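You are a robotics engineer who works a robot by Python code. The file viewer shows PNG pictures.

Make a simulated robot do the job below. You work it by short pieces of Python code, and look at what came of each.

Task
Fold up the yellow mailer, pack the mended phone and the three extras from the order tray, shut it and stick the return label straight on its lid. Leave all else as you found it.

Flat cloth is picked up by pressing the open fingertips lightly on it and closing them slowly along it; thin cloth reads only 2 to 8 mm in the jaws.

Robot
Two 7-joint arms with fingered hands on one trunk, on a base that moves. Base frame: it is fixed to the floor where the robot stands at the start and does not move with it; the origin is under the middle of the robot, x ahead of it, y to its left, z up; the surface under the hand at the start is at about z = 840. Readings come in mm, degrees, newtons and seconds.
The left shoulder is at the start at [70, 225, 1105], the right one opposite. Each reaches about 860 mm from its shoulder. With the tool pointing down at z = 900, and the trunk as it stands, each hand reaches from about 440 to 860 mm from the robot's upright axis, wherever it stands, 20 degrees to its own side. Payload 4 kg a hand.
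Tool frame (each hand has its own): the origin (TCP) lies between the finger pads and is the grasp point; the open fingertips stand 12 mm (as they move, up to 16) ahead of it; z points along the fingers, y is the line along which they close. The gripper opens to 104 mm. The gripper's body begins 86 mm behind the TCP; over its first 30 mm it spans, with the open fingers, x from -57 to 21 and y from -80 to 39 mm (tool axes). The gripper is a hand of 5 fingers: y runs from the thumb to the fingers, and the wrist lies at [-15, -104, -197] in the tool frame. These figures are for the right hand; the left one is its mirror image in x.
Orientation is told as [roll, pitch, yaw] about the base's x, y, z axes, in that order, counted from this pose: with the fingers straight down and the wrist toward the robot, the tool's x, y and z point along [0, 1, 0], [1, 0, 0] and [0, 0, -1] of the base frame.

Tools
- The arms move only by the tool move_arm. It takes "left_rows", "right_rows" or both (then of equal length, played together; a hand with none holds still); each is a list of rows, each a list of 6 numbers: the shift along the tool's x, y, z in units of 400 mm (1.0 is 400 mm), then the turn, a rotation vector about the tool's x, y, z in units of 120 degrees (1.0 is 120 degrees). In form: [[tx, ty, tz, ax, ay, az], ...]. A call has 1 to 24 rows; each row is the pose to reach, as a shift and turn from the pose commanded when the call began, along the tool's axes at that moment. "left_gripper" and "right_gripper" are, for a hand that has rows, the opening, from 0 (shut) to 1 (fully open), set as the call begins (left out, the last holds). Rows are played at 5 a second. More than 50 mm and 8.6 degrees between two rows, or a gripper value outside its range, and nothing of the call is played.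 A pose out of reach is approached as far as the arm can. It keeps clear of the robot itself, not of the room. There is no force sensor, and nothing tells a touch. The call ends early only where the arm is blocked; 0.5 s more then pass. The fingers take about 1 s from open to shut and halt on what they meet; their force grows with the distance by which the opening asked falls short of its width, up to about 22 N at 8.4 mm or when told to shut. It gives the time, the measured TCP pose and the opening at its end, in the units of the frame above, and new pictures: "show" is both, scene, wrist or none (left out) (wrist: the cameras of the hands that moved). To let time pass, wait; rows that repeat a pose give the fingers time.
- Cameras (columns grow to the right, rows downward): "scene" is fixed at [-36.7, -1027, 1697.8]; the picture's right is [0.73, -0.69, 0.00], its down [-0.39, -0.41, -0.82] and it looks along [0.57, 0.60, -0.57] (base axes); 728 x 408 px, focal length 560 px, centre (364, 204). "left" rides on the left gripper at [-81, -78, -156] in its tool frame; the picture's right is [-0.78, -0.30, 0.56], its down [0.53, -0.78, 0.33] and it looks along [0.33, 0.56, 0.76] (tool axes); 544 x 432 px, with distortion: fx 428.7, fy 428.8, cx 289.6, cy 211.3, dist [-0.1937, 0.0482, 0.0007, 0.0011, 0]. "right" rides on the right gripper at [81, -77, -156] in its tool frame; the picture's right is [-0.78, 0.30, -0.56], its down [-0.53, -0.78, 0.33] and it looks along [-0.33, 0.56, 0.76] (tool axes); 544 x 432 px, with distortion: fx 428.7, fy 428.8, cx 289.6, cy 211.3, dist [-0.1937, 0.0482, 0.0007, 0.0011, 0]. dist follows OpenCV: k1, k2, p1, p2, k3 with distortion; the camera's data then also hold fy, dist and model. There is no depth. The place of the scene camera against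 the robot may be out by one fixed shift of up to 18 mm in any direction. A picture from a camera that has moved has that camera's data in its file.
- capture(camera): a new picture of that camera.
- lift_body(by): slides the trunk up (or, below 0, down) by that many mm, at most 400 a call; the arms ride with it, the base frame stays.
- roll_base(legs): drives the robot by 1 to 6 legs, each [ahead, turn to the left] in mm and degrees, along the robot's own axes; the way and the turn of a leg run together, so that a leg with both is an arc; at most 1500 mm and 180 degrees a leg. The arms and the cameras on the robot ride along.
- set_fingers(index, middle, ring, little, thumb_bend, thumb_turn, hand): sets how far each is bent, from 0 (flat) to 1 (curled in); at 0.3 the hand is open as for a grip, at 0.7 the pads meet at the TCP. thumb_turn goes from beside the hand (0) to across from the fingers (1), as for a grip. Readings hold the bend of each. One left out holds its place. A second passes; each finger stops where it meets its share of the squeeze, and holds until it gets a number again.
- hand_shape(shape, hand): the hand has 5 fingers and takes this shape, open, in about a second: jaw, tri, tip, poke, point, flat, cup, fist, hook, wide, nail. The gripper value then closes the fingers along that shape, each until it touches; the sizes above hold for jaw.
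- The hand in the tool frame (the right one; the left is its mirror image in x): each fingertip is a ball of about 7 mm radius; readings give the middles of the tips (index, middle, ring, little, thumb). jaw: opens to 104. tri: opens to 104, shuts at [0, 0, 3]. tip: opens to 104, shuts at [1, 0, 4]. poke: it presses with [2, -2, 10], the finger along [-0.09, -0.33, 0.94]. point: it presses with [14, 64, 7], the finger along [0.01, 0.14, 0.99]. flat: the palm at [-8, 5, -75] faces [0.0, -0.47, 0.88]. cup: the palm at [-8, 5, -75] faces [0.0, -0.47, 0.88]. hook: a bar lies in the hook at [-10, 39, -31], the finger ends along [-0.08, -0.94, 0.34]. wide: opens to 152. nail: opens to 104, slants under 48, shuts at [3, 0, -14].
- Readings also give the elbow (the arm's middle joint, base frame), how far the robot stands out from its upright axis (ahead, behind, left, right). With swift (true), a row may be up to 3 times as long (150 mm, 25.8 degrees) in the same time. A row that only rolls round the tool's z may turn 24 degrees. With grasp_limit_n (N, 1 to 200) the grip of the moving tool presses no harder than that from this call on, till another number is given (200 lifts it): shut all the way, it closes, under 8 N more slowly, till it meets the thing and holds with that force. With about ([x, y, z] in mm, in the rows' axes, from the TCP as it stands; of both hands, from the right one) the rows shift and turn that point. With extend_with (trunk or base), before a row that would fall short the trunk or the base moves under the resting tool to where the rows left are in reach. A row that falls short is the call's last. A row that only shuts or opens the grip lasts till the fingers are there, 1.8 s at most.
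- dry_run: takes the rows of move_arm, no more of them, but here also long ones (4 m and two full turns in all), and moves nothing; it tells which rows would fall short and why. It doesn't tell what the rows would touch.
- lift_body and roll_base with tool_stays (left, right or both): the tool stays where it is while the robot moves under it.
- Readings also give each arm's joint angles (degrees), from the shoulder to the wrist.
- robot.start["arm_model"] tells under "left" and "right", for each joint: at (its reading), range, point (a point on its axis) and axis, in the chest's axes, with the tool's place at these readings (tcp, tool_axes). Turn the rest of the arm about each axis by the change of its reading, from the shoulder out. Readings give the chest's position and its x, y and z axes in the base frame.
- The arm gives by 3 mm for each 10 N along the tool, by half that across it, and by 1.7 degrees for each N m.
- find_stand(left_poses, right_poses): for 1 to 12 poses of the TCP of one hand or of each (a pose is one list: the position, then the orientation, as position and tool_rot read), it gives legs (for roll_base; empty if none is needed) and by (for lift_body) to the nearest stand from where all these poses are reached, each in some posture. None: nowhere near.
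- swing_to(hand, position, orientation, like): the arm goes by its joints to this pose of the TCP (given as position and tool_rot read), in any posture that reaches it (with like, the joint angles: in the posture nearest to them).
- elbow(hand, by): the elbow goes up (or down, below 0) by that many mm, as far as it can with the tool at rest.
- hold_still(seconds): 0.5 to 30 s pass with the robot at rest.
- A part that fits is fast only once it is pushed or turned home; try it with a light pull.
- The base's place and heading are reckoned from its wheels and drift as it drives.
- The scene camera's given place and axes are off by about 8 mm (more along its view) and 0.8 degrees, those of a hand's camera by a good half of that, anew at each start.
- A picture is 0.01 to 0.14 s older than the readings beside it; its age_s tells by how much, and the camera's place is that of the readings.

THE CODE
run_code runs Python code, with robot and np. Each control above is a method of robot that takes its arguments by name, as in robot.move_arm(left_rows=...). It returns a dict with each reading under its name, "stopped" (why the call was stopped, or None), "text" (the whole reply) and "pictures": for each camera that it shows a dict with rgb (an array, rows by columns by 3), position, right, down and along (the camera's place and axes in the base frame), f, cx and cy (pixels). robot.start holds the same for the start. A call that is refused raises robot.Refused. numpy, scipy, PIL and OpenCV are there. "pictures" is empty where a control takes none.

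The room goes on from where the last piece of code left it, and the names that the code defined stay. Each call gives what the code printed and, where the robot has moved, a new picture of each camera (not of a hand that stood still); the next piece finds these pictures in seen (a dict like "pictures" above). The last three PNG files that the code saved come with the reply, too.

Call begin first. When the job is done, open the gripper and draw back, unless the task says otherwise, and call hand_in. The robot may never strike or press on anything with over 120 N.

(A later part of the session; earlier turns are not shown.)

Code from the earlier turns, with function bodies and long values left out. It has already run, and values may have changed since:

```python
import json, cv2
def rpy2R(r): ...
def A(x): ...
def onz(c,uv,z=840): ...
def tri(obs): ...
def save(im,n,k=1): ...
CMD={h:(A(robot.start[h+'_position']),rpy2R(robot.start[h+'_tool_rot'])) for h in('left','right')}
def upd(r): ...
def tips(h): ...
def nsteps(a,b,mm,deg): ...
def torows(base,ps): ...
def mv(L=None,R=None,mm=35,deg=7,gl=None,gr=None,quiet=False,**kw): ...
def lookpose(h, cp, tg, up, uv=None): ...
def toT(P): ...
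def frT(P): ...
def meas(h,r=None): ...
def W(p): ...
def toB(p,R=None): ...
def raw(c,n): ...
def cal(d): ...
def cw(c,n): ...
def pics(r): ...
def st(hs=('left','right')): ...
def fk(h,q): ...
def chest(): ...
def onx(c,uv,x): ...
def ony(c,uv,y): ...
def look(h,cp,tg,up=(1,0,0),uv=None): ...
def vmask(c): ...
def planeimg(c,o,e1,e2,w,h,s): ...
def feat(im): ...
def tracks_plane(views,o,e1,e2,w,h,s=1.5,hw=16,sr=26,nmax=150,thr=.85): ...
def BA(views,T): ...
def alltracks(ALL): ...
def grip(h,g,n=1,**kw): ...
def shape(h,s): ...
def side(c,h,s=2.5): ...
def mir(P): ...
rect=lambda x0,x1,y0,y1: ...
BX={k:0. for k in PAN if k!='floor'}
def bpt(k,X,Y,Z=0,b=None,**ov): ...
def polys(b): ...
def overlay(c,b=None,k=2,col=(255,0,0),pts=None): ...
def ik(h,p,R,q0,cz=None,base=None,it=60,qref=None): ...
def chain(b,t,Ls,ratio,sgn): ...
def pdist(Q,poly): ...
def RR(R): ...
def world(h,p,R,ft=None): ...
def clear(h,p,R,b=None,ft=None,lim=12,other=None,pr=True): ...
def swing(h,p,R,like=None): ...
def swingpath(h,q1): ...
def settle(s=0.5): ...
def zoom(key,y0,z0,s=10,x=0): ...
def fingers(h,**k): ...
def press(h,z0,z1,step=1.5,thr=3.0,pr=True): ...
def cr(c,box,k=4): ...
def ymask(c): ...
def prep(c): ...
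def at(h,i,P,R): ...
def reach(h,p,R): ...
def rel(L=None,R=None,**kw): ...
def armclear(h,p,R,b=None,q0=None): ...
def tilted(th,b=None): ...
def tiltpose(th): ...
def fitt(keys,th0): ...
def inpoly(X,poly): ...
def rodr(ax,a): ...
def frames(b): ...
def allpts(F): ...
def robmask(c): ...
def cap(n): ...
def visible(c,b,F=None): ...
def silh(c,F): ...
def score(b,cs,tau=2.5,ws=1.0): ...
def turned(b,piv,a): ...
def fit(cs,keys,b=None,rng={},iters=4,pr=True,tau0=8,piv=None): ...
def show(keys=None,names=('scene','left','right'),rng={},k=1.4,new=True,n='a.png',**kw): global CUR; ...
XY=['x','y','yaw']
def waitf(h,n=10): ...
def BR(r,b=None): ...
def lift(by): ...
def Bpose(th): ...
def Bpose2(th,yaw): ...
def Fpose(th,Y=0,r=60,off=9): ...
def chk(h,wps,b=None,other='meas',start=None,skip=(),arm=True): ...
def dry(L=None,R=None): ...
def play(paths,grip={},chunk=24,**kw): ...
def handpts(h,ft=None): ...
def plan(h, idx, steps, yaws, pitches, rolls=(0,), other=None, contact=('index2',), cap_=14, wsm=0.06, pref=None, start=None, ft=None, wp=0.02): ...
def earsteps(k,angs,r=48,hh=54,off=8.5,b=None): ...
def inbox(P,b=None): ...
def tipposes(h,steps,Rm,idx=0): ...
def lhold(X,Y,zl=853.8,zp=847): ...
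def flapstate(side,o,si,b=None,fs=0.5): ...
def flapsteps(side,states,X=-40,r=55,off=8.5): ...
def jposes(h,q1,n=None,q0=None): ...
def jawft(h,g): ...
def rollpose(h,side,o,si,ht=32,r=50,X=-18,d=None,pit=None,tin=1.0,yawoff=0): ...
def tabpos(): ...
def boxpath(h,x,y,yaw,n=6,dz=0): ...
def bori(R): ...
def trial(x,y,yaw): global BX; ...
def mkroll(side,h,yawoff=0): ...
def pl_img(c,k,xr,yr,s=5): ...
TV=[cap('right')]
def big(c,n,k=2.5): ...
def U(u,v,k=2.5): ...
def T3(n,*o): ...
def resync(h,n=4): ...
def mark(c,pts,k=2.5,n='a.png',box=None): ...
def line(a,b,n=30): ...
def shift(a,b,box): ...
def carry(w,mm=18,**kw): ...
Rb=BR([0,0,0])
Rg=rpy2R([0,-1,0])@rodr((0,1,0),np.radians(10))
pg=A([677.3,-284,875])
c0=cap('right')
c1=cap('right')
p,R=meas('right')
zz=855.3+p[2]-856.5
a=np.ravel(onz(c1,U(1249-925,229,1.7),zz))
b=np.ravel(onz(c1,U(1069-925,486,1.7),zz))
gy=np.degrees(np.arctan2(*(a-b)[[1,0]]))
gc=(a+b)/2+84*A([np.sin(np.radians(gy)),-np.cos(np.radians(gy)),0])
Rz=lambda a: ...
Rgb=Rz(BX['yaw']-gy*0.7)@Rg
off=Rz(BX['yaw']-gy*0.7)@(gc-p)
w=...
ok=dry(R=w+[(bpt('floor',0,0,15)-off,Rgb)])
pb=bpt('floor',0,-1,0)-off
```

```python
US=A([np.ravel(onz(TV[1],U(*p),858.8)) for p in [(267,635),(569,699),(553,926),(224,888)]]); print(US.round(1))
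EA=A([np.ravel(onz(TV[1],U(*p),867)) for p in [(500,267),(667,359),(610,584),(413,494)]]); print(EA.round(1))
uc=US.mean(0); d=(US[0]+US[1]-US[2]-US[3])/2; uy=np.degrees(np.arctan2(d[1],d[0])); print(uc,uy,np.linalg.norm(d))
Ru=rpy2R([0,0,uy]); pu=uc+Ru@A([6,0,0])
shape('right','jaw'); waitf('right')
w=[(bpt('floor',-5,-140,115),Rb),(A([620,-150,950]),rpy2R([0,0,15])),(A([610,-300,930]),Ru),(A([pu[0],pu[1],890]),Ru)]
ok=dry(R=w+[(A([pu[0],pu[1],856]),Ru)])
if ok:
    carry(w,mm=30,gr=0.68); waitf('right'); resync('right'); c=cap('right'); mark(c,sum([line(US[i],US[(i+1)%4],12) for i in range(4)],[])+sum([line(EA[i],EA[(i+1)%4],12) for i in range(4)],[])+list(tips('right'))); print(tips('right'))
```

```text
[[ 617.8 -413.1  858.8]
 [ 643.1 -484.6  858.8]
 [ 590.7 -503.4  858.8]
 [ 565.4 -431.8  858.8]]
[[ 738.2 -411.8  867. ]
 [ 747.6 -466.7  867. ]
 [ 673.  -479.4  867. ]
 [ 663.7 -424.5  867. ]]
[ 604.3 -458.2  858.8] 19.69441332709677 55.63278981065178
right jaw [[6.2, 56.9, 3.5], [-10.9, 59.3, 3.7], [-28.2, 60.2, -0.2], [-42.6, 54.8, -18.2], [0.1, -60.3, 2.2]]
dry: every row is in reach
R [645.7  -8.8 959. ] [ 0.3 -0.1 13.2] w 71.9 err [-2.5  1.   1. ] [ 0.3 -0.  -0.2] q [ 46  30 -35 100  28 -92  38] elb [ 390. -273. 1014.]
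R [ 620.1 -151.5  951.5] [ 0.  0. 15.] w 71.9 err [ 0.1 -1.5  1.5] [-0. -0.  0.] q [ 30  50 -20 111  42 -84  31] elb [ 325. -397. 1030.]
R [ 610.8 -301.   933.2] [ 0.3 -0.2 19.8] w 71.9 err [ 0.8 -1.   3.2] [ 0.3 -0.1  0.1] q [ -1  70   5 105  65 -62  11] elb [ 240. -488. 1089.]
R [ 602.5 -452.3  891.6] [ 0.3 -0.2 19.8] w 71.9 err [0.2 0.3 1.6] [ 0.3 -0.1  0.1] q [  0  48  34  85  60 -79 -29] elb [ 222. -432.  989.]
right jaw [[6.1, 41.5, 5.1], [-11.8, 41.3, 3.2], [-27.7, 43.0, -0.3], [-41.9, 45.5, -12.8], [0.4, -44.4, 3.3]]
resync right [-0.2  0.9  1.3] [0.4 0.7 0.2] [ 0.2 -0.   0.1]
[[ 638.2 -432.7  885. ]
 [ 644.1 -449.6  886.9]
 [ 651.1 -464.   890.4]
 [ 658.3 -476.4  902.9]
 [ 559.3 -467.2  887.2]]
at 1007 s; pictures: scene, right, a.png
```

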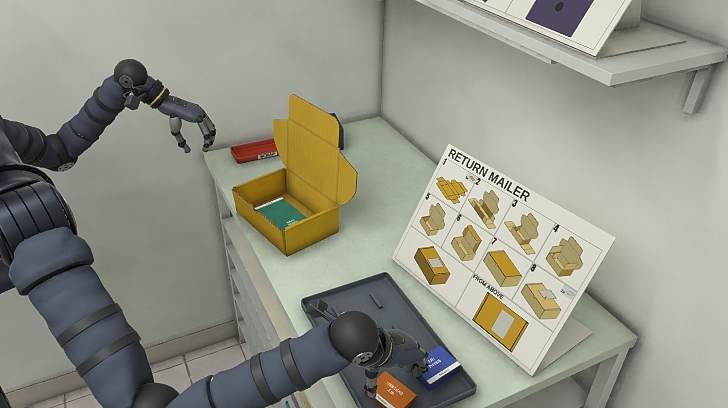

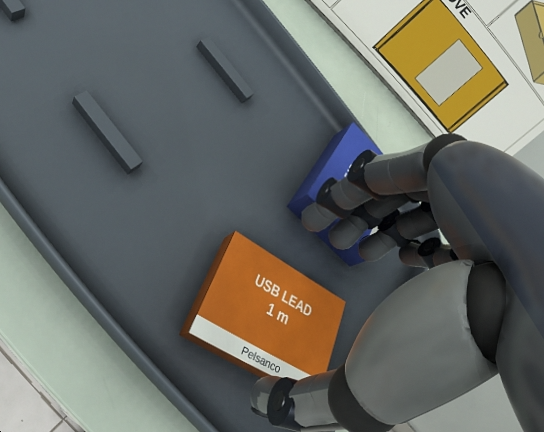

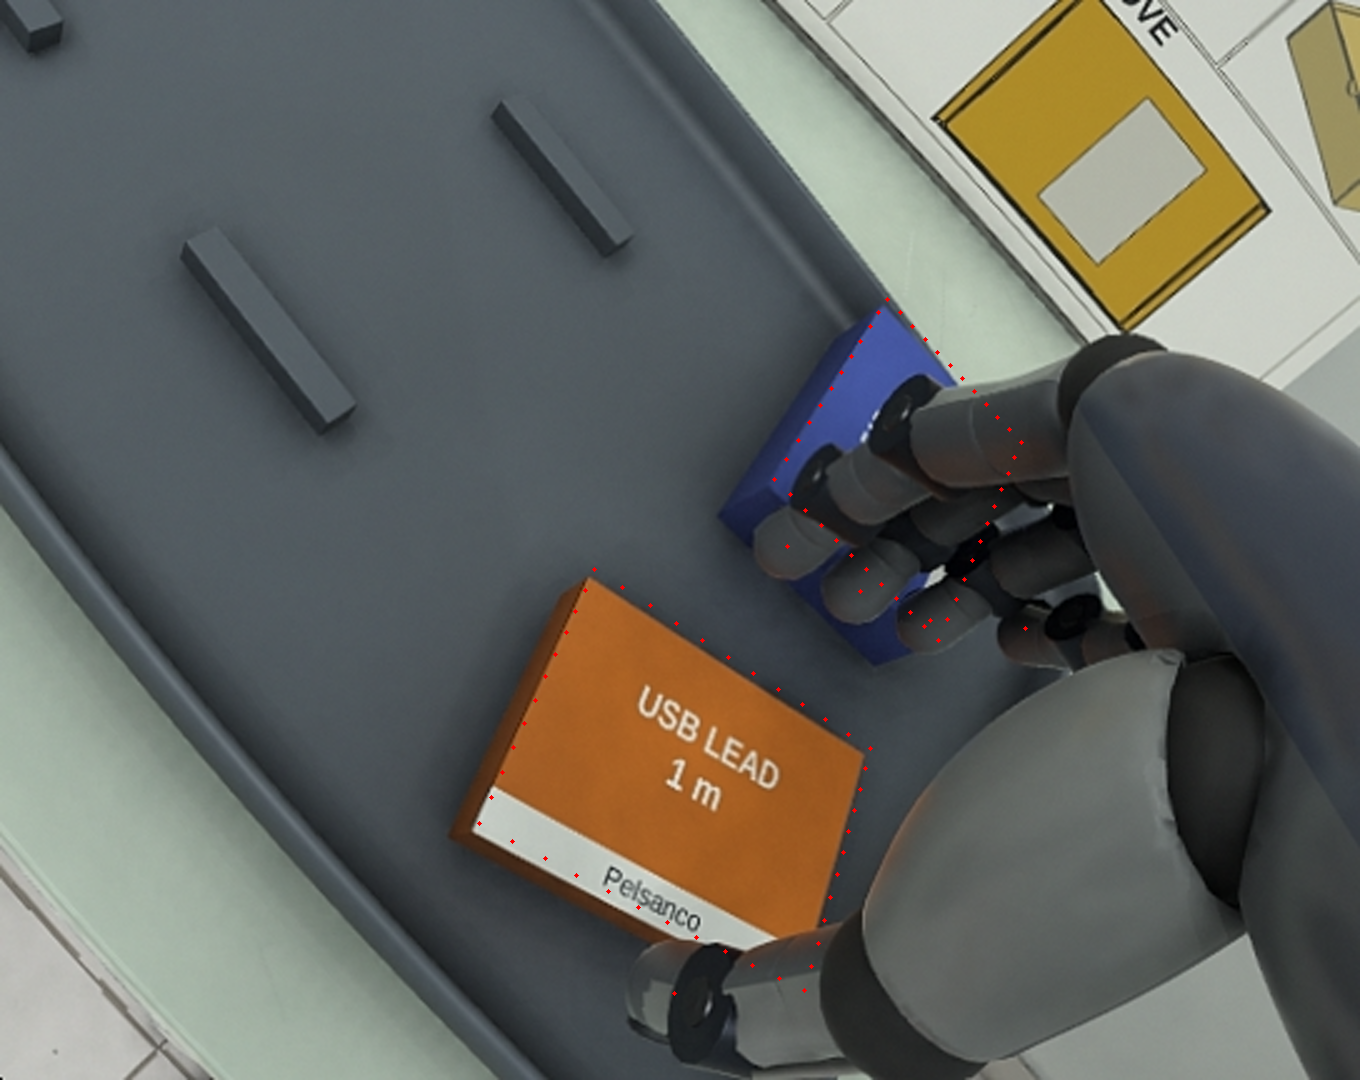

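```python
pu=pu-Ru@A([0,0.7,0])
mv(R=(A([pu[0],pu[1],866]),Ru),mm=8,quiet=True); mv(R=(A([pu[0],pu[1],856.5]),Ru),mm=4); settle()
mv(R=CMD['right'],gr=0.3,grasp_limit_n=12); waitf('right'); c0=cap('right')
mv(R=(A([pu[0],pu[1],866]),Ru),mm=3,quiet=True); mv(R=(A([pu[0],pu[1],890]),Ru),mm=8); settle(); c1=cap('right')
save(np.hstack([cv2.resize(c['rgb'],None,fx=1.7,fy=1.7,interpolation=cv2.INTER_CUBIC) for c in (c0,c1)]),'a.png')
```

```text
R [ 603.4 -454.2  857.5] [-0.1  0.3 19.8] w 71.9 err [ 1.8 -1.4  1. ] [-0.2  0.2  0.1] q [  0  46  33  82  59 -75 -32] elb [ 219. -424.  982.]
R [ 603.2 -454.3  857.3] [-0.1  0.3 19.8] w 49.3 err [ 1.6 -1.5  0.8] [-0.2  0.2  0.1] q [  0  46  33  82  59 -75 -32] elb [ 219. -424.  982.]
right jaw [[5.8, 31.3, 3.7], [-11.5, 30.9, 3.3], [-27.4, 31.2, 0.1], [-42.7, 26.9, -11.8], [-0.6, -34.5, 2.0]]
R [ 601.9 -453.5  889.3] [-0.1  0.3 19.8] w 49.3 err [ 0.3 -0.7 -0.7] [-0.2  0.2  0.1] q [  0  48  34  85  60 -79 -29] elb [ 218. -431.  991.]
at 1014 s; pictures: scene, right, a.png
```

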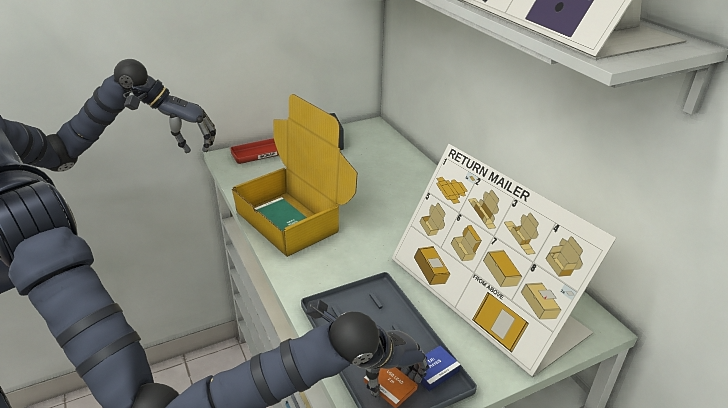

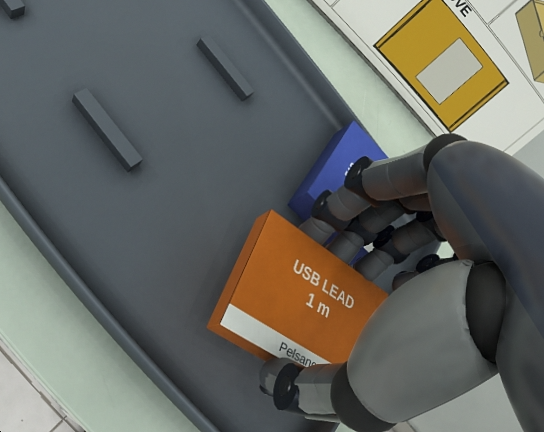

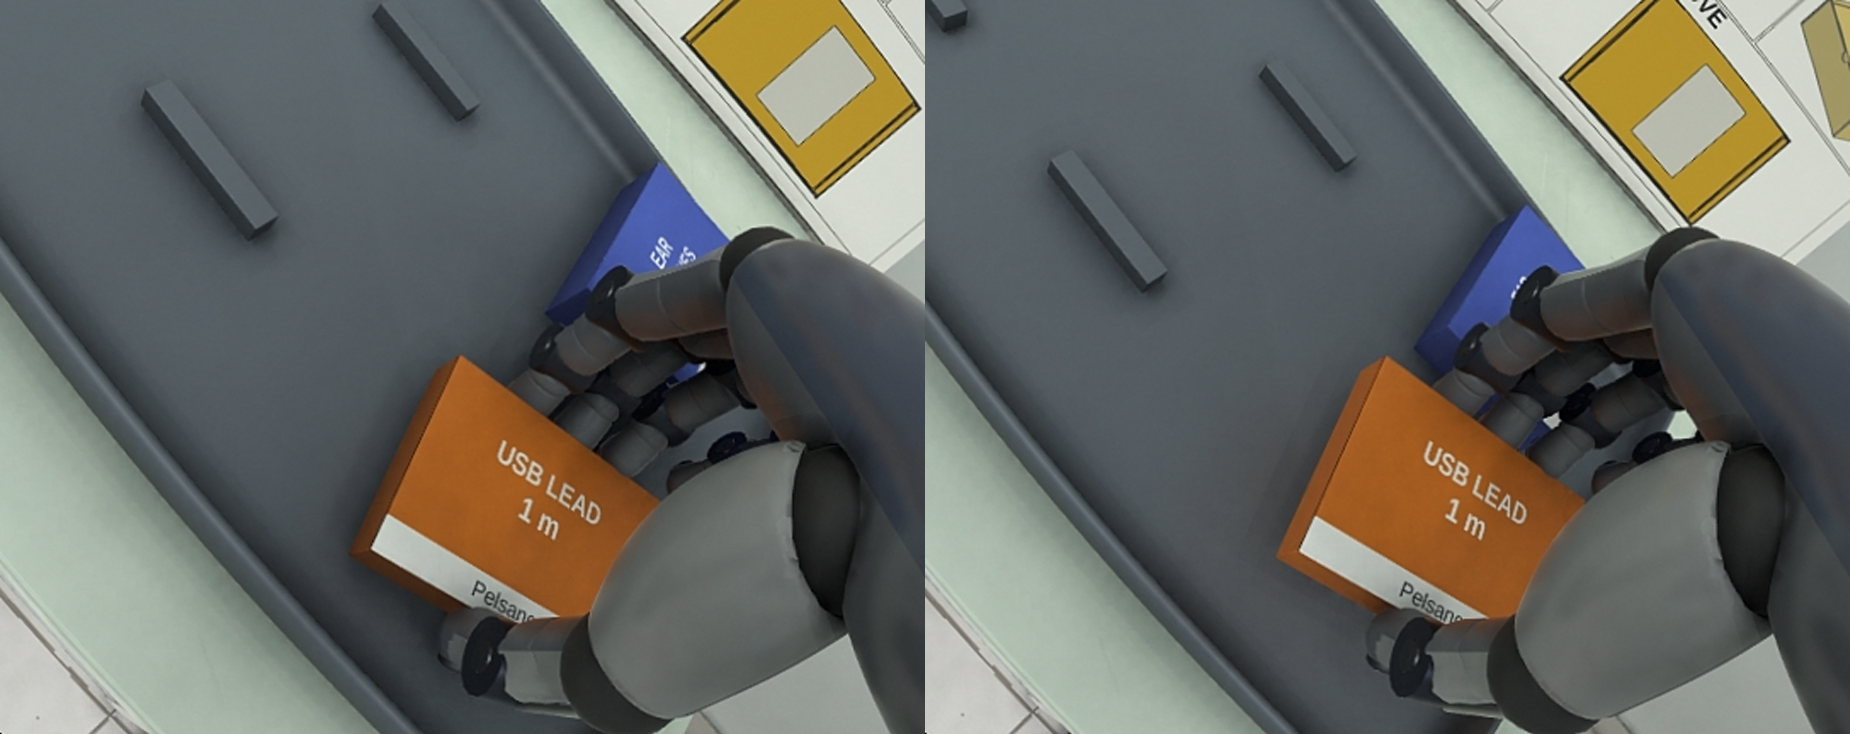

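```python
Rb=BR([0,0,0])
w=[(A([605,-330,912]),rpy2R([0,0,13])),(A([615,-220,935]),Rb),(A([630,-130,955]),Rb),(bpt('floor',0,-140,115),Rb),(bpt('floor',4,46,115),Rb)]
ok=dry(R=w+[(bpt('floor',4,46,26),Rb)])
if ok:
    carry(w,mm=22)
    mv(R=(bpt('floor',4,46,42),Rb),mm=12,quiet=True); mv(R=(bpt('floor',4,46,29),Rb),mm=4); settle()
    press('right',870.5,867,1.2,2.2)
    show(n='b.png')
    grip('right',0.66); waitf('right')
    mv(R=(bpt('floor',4,46,40),Rb),mm=4,quiet=True); mv(R=(bpt('floor',0,30,115),Rb),mm=15); settle()
    show(XY+['F','B'])
```

```text
dry: every row is in reach
R [ 606.6 -330.7  910.9] [-0.1  0.  13. ] w 49.2 err [ 1.6 -0.7 -1.1] [-0.1 -0.  -0. ] q [  4  42  23 105  45 -84  -3] elb [ 234. -402.  964.]
R [ 615.1 -221.3  935.1] [-0.2  0.  12.4] w 49.2 err [ 0.1 -1.3  0.1] [-0.2 -0.  -0.3] q [ 16  38   7 111  34 -91  11] elb [ 280. -363.  964.]
R [ 630.  -130.9  954.1] [-0.1  0.  12.4] w 49.2 err [ 0.  -0.9 -0.9] [-0.1 -0.  -0.3] q [ 29  30  -7 109  26 -96  19] elb [ 331. -307.  962.]
R [654.5  -7.5 955. ] [-0.2  0.1 12.4] w 49.2 err [ 1.5  1.3 -3. ] [-0.2  0.1 -0.3] q [ 40  17 -20  98  15 -96  25] elb [ 370. -217.  971.]
R [617.6 172.8 957.5] [-0.3  0.  12.4] w 49.2 err [ 1.5 -0.8 -0.5] [-0.3 -0.1 -0.3] q [ 55   4 -45  82  13 -94  47] elb [ 400. -117. 1023.]
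R [618.3 172.4 869.7] [-0.2  0.  12.4] w 49.2 err [ 2.2 -1.2 -2.3] [-0.2 -0.  -0.3] q [ 48   4 -48  77   9 -83  49] elb [ 378. -129.  993.]
870.5:-2.1 869.3:-0.8 868.1:0.3 
R [617.6 173.9 868.4] [ 0.1 -0.2 12.5] w 48.3 err [1.5 0.3 0.3] [ 0.1 -0.2 -0.2] q [ 48   4 -48  77   9 -83  50] elb [ 378. -132.  991.]
right jaw [[6.3, 41.2, 4.2], [-11.1, 41.8, 4.1], [-27.3, 40.7, 0.3], [-42.4, 40.9, -12.8], [-0.6, -41.5, 3.0]]
R [617.  156.6 957.1] [-0.1  0.  12.5] w 69.2 err [ 1.3 -0.5 -0.9] [-0.1 -0.  -0.2] q [ 54   6 -45  85  14 -95  47] elb [ 402. -138. 1019.]
fit {'x': 621.0, 'y': 127.9, 'yaw': 12.9, 'F': 87.0, 'B': 84.2}
at 1037 s; pictures: scene, right, b.png, a.png
```

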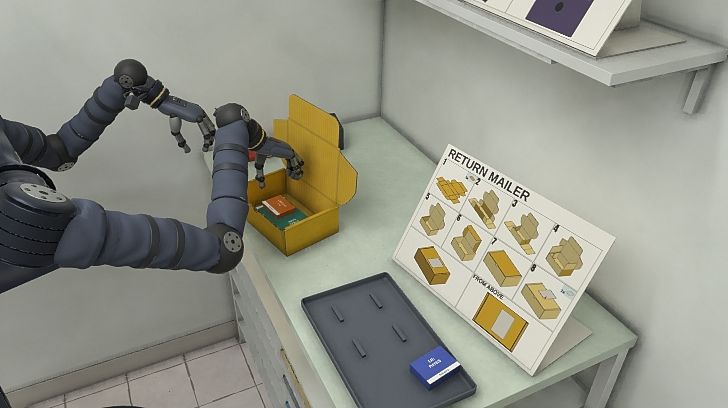

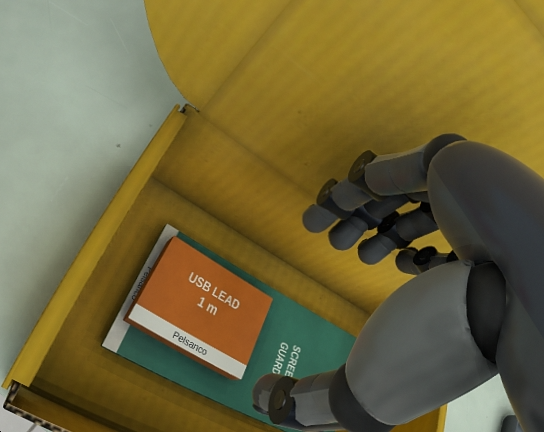

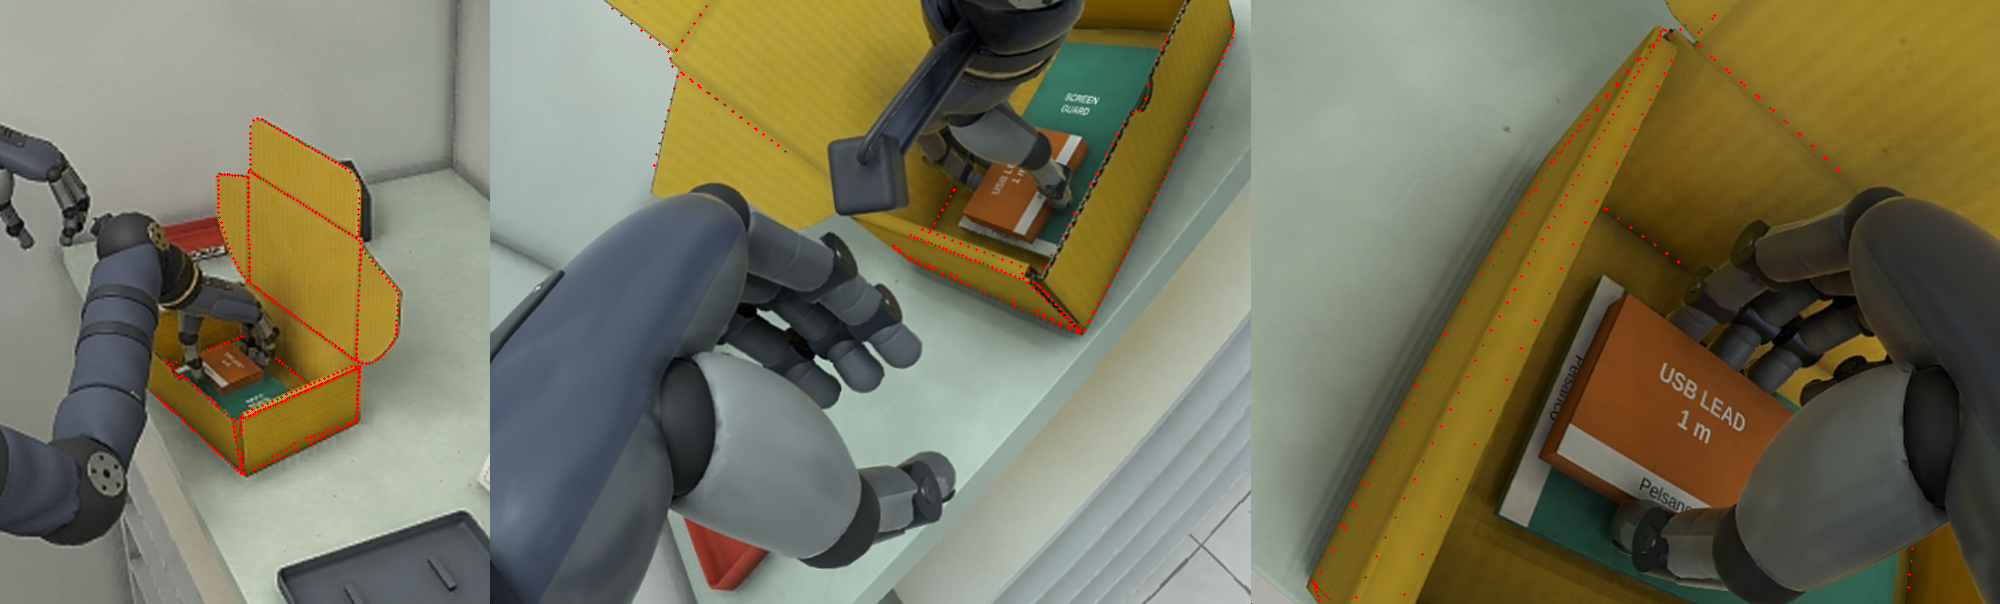

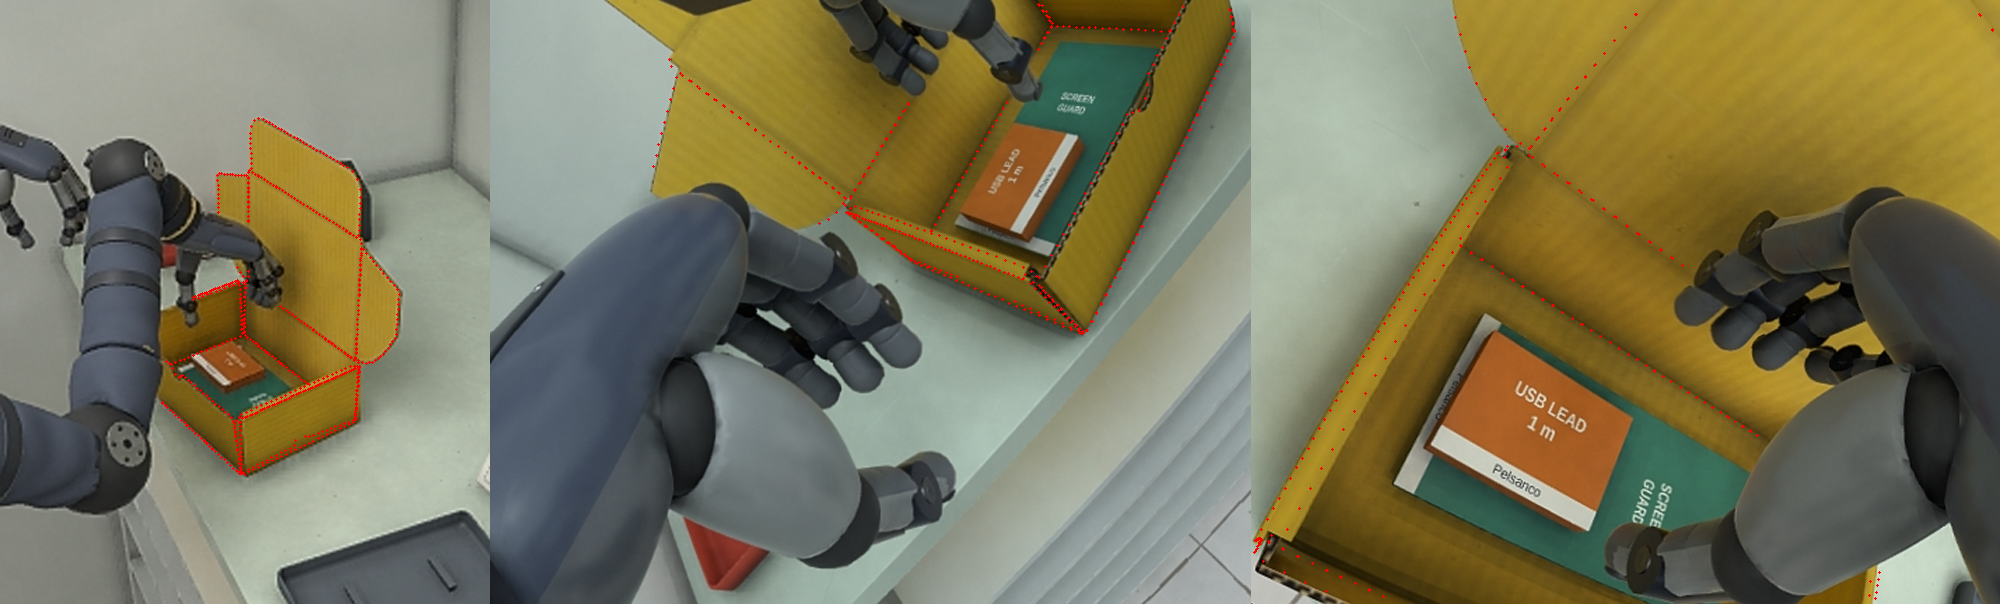

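```python
BX.update(x=623.2,y=127.2,yaw=13.2,F=85,B=85.3)
ec=EA.mean(0); print(ec)
w=[(bpt('floor',-5,-140,115),Rb),(A([620,-150,950]),rpy2R([0,0,5])),(A([640,-300,930]),rpy2R([0,0,-15]))]
carry(w,mm=30,gr=0.68)
for yw in (-80.3,99.7,9.7):
    Re=rpy2R([0,0,yw]); pe=ec+Re@A([6,0,0])
    ww=[(A([pe[0],pe[1],905]),Re),(A([pe[0],pe[1],860]),Re)]
    print(yw); chk('right',ww,skip=('tray',)); dry(R=ww)
```

```text
[ 705.6 -445.6  867. ]
R [650.5 -13.1 956.6] [-0.1  0.  12.6] w 71.0 err [ 0.2 -2.8 -1.4] [-0.1 -0.  -0.1] q [ 47  30 -36  99  28 -91  39] elb [ 396. -279. 1019.]
R [ 619.7 -150.4  948.5] [-0.1  0.   5.2] w 71.0 err [-0.3 -0.4 -1.5] [-0.1 -0.   0.2] q [ 32  50 -24 112  36 -88  42] elb [ 332. -392. 1028.]
R [ 640.5 -300.6  930.6] [ -0.3   0.3 -15.3] w 71.0 err [ 0.5 -0.6  0.6] [-0.2  0.4 -0.3] q [ 18  61 -10 105  37 -82  49] elb [ 282. -448. 1054.]
-80.3
chk r card/cam:-15@[ 712 -445  905] | table/middle2:7@[ 712 -445  860] ikerr 0 elbv -359 q [ 43  44 -18  56   8 -92  83]
dry: every row is in reach
99.7
chk r card/ball:6@[ 700 -447  890] | table/middle2:7@[ 700 -447  860] ikerr 78 elbv -357 q [  73   47  -15    2   52 -103 -132]
dry: right hand would fall short: row 1, 2 (row 1: joint 4 at its end (1 is at the shoulder); short by 34.0 mm and 23.0 degrees; no clear posture reaches the last pose from here; it does with the base 200.0 mm ahead and 0.0 to the left and the trunk moved by -150.0; with extend_with the robot looks for a place from which the rows are in reach)
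9.7
chk r table/middle2:7@[ 705 -440  860] ikerr 0 elbv -446 q [ 23  61  -9  64  67 -55 -14]
dry: every row is in reach
at 1043 s; pictures: scene, right
```

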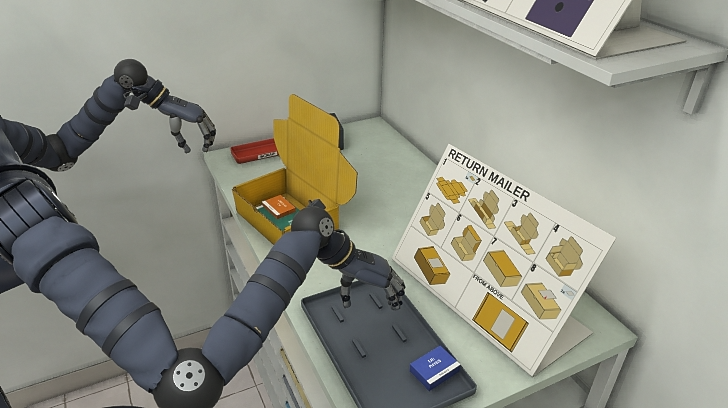

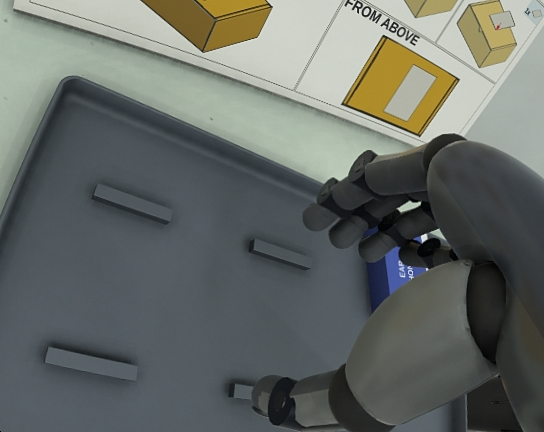

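```python
sc=cap('scene'); P,e=tri([(TV[4],U(1082,106)),(sc,(448,143))]); print('card top-left',P.round(),e)
assert P[0]>860
Re=rpy2R([0,0,-80.3]); pe=ec+Re@A([6,0,0])
carry([(A([680,-400,915]),rpy2R([0,0,-50])),(A([pe[0],pe[1],897]),Re)],mm=20); resync('right')
c=cap('right'); mark(c,sum([line(EA[i],EA[(i+1)%4],12) for i in range(4)],[])+list(tips('right'))); print(tips('right'))
```

```text
card top-left [ 940.  -99. 1106.] [0.6, 0.6]
R [ 681.2 -399.5  913.8] [ -0.1   0.  -50.1] w 71.0 err [ 1.2  0.5 -1.2] [-0.1  0.1 -0.1] q [ 28  56 -13  86  23 -91  66] elb [ 317. -423. 1046.]
R [ 711.2 -445.2  896. ] [ -0.2  -0.4 -80.3] w 71.0 err [-0.3 -0.6 -1. ] [-0.4  0.1 -0. ] q [ 45  46 -18  59   8 -97  81] elb [ 372. -363. 1048.]
resync right [ 0.5 -1.1 -0.7] [1.  0.2 0.2] [-0.3  0.1 -0. ]
[[ 723.6 -484.8  893.3]
 [ 707.  -487.   893.1]
 [ 691.  -491.   897.4]
 [ 676.7 -494.   910. ]
 [ 703.6 -401.3  894.2]]
at 1051 s; pictures: scene, right, a.png
```

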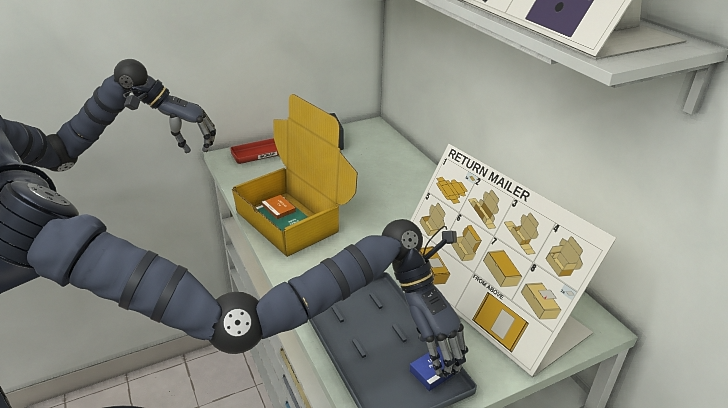

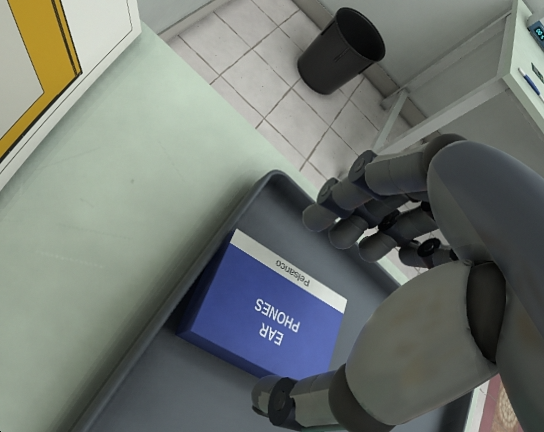

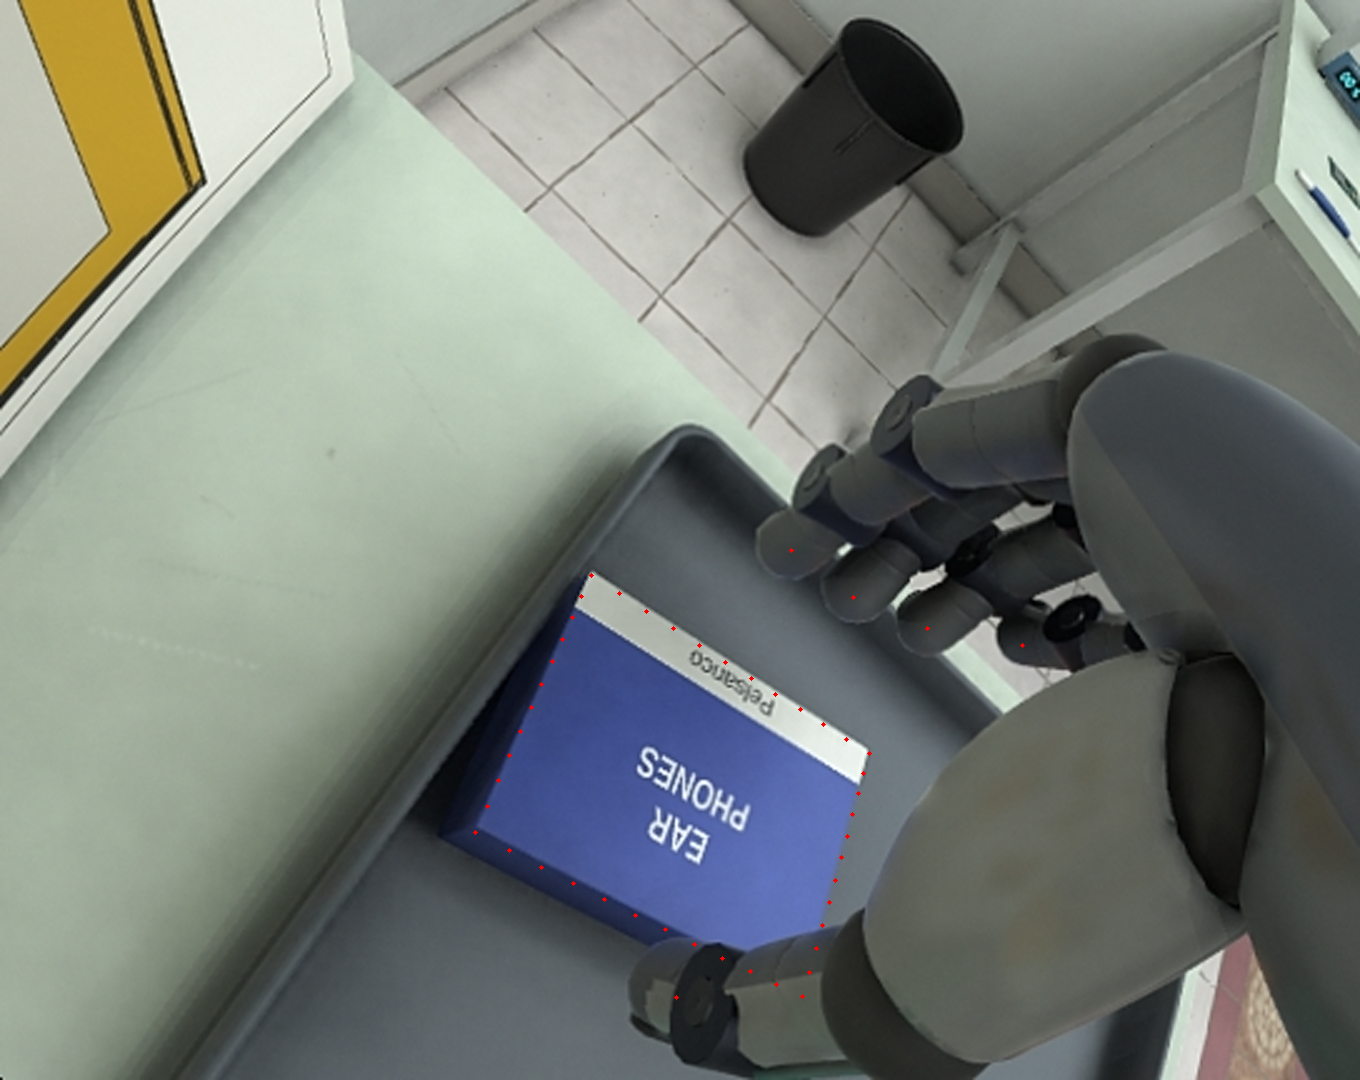

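```python
pe=pe-Re@A([2,0,0])
mv(R=(A([pe[0],pe[1],872]),Re),mm=8,quiet=True); mv(R=(A([pe[0],pe[1],860]),Re),mm=4); settle()
mv(R=CMD['right'],gr=0.3,grasp_limit_n=12); waitf('right'); c0=cap('right'); z_e=meas('right')[0][2]
mv(R=(A([pe[0]-4,pe[1],866]),Re),mm=2,quiet=True); mv(R=(A([pe[0]-10,pe[1],900]),Re),mm=8); settle(); c1=cap('right')
save(np.hstack([cv2.resize(c['rgb'],None,fx=1.7,fy=1.7,interpolation=cv2.INTER_CUBIC) for c in (c0,c1)]),'a.png')
```

```text
R [ 709.2 -446.   858.3] [  0.1   0.1 -80.3] w 71.0 err [-0.4 -1.1 -1.7] [ 0.1 -0.1 -0. ] q [ 42  44 -18  56   7 -92  83] elb [ 369. -356. 1036.]
R [ 709.2 -446.1  857.9] [  0.1   0.  -80.3] w 49.3 err [-0.4 -1.2 -2.1] [ 0.  -0.1 -0. ] q [ 42  44 -18  56   7 -92  83] elb [ 369. -356. 1036.]
right jaw [[5.3, 32.1, 4.0], [-10.6, 31.6, 3.7], [-27.0, 31.0, 0.6], [-43.1, 27.7, -11.9], [-0.2, -34.3, 2.7]]
R [ 699.  -444.8  899.5] [  0.1   0.1 -80.3] w 48.7 err [-0.6  0.1 -0.5] [ 0.1 -0.1 -0. ] q [ 42  48 -17  64  10 -99  82] elb [ 362. -377. 1046.]
at 1059 s; pictures: scene, right, a.png
```

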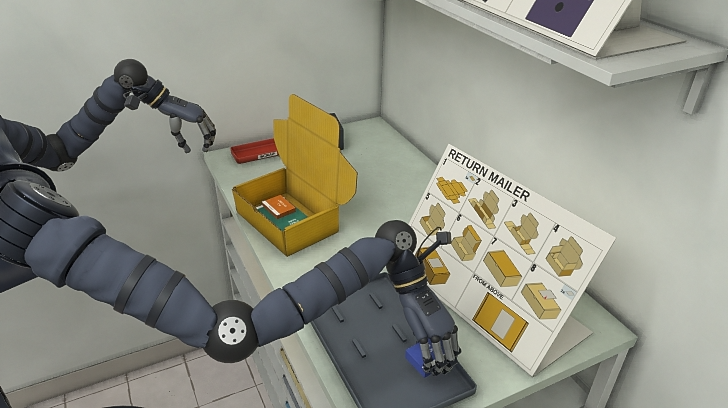

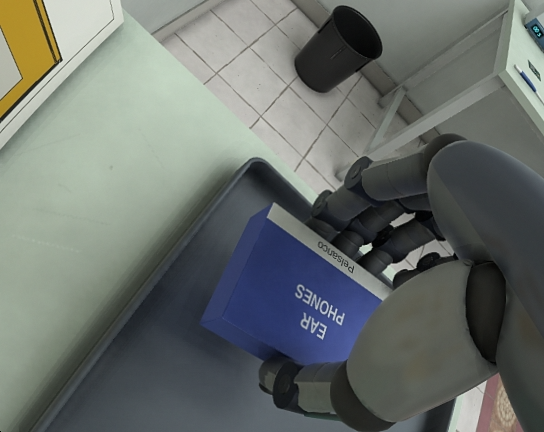

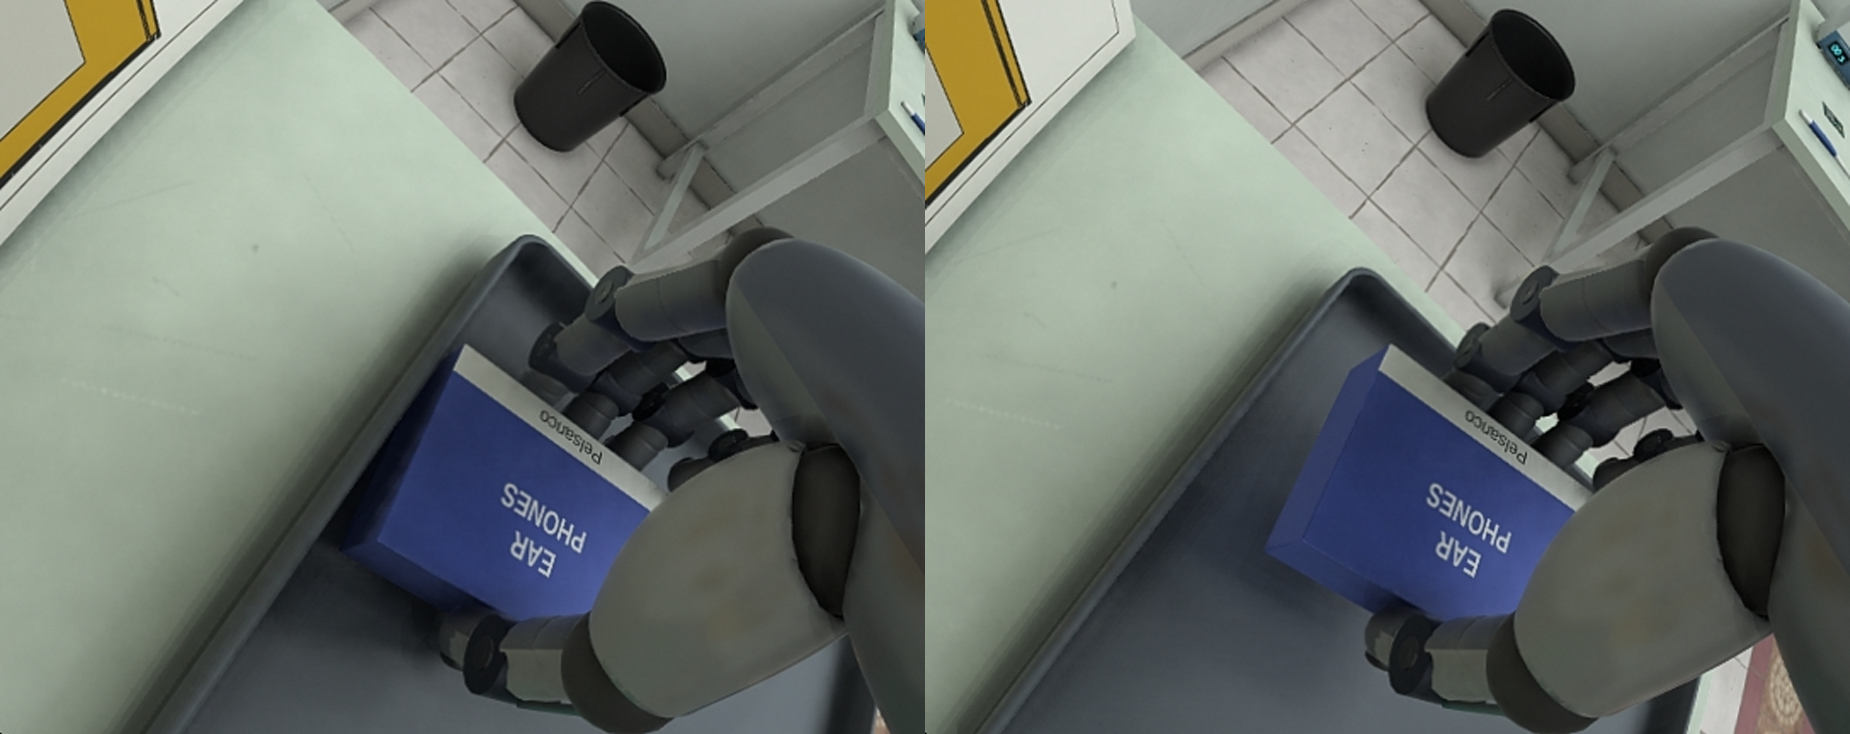

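```python
Rb=BR([0,0,0])
w=[(A([670,-390,905]),rpy2R([0,0,-50])),(A([630,-300,915]),rpy2R([0,0,-10])),(A([615,-220,935]),Rb),(A([630,-130,955]),Rb),(bpt('floor',0,-140,115),Rb),(bpt('floor',4,-39,115),Rb)]
chk('right',w+[(bpt('floor',4,-39,27),Rb)],skip=('card',)); ok=dry(R=w+[(bpt('floor',4,-39,27),Rb)])
if ok:
    carry(w,mm=22)
    mv(R=(bpt('floor',4,-39,46),Rb),mm=12,quiet=True); mv(R=(bpt('floor',4,-39,31),Rb),mm=4); settle()
    press('right',872,868.3,1.2,2.2)
    show(n='b.png')
    grip('right',0.66); waitf('right')
    mv(R=(bpt('floor',4,-39,45),Rb),mm=4,quiet=True); mv(R=(bpt('floor',-10,-45,120),Rb),mm=15); settle()
    show(XY+['F','B'])
```

```text
chk r floor/index2:15@[636  90 870] ikerr 1 elbv -198 q [ 46  18 -47  87  17 -82  47]
dry: every row is in reach
R [ 671.4 -390.9  905.1] [  0.1   0.  -49.9] w 48.7 err [ 1.4 -0.9  0.1] [ 0.1 -0.1  0.1] q [ 25  55 -12  88  22 -91  68] elb [ 302. -423. 1039.]
R [ 630.  -298.5  914.5] [  0.3   0.2 -10.2] w 48.6 err [ 0.   1.5 -0.5] [ 0.3  0.1 -0.2] q [ 12  64  -9 107  40 -75  47] elb [ 267. -463. 1056.]
R [ 614.6 -220.   935.5] [ 0.  -0.2 13.4] w 48.7 err [-0.4 -0.   0.5] [ 0.  -0.2  0.2] q [ 17  33  10 111  32 -93   6] elb [ 283. -338.  945.]
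R [ 628.7 -130.6  957.4] [ 0.  -0.1 13.3] w 48.7 err [-1.3 -0.6  2.4] [ 0.  -0.1  0.1] q [ 28  26  -3 110  24 -98  14] elb [ 325. -289.  953.]
R [654.4  -8.3 960.3] [-0.1 -0.1 13.3] w 48.4 err [-0.7  0.8  2.3] [-0.1 -0.1  0.1] q [ 40  14 -17  98  13 -97  21] elb [ 366. -203.  968.]
R [636.3  90.7 962.9] [-0.1 -0.1 13.3] w 48.5 err [0.3 0.6 4.9] [-0.1 -0.1  0.1] q [ 48  12 -35  92  14 -96  37] elb [ 390. -173.  998.]
R [637.2  90.4 876.4] [ 0.1 -0.1 13.5] w 48.5 err [1.2 0.2 2.4] [ 0.1 -0.1  0.3] q [ 41  12 -37  87  10 -84  39] elb [ 367. -182.  966.]
872.0:2.7 
R [636.8  90.3 874.7] [ 0.1 -0.2 13.3] w 48.5 err [0.8 0.2 2.7] [ 0.1 -0.2  0.1] q [ 41  12 -37  87  10 -84  39] elb [ 365. -185.  967.]
right jaw [[6.4, 42.3, 3.8], [-10.8, 40.8, 4.2], [-28.6, 42.1, 0.4], [-43.1, 43.5, -11.9], [-0.2, -42.7, 2.6]]
R [625.6  80.4 965.7] [ 0.1 -0.2 13.3] w 69.8 err [ 1.9 -0.7  2.7] [ 0.1 -0.2  0.1] q [ 47  13 -34  95  14 -98  38] elb [ 392. -179.  994.]
fit {'x': 623.8, 'y': 127.8, 'yaw': 13.1, 'F': 84.3, 'B': 85.4}
at 1080 s; pictures: scene, right, b.png, a.png
```

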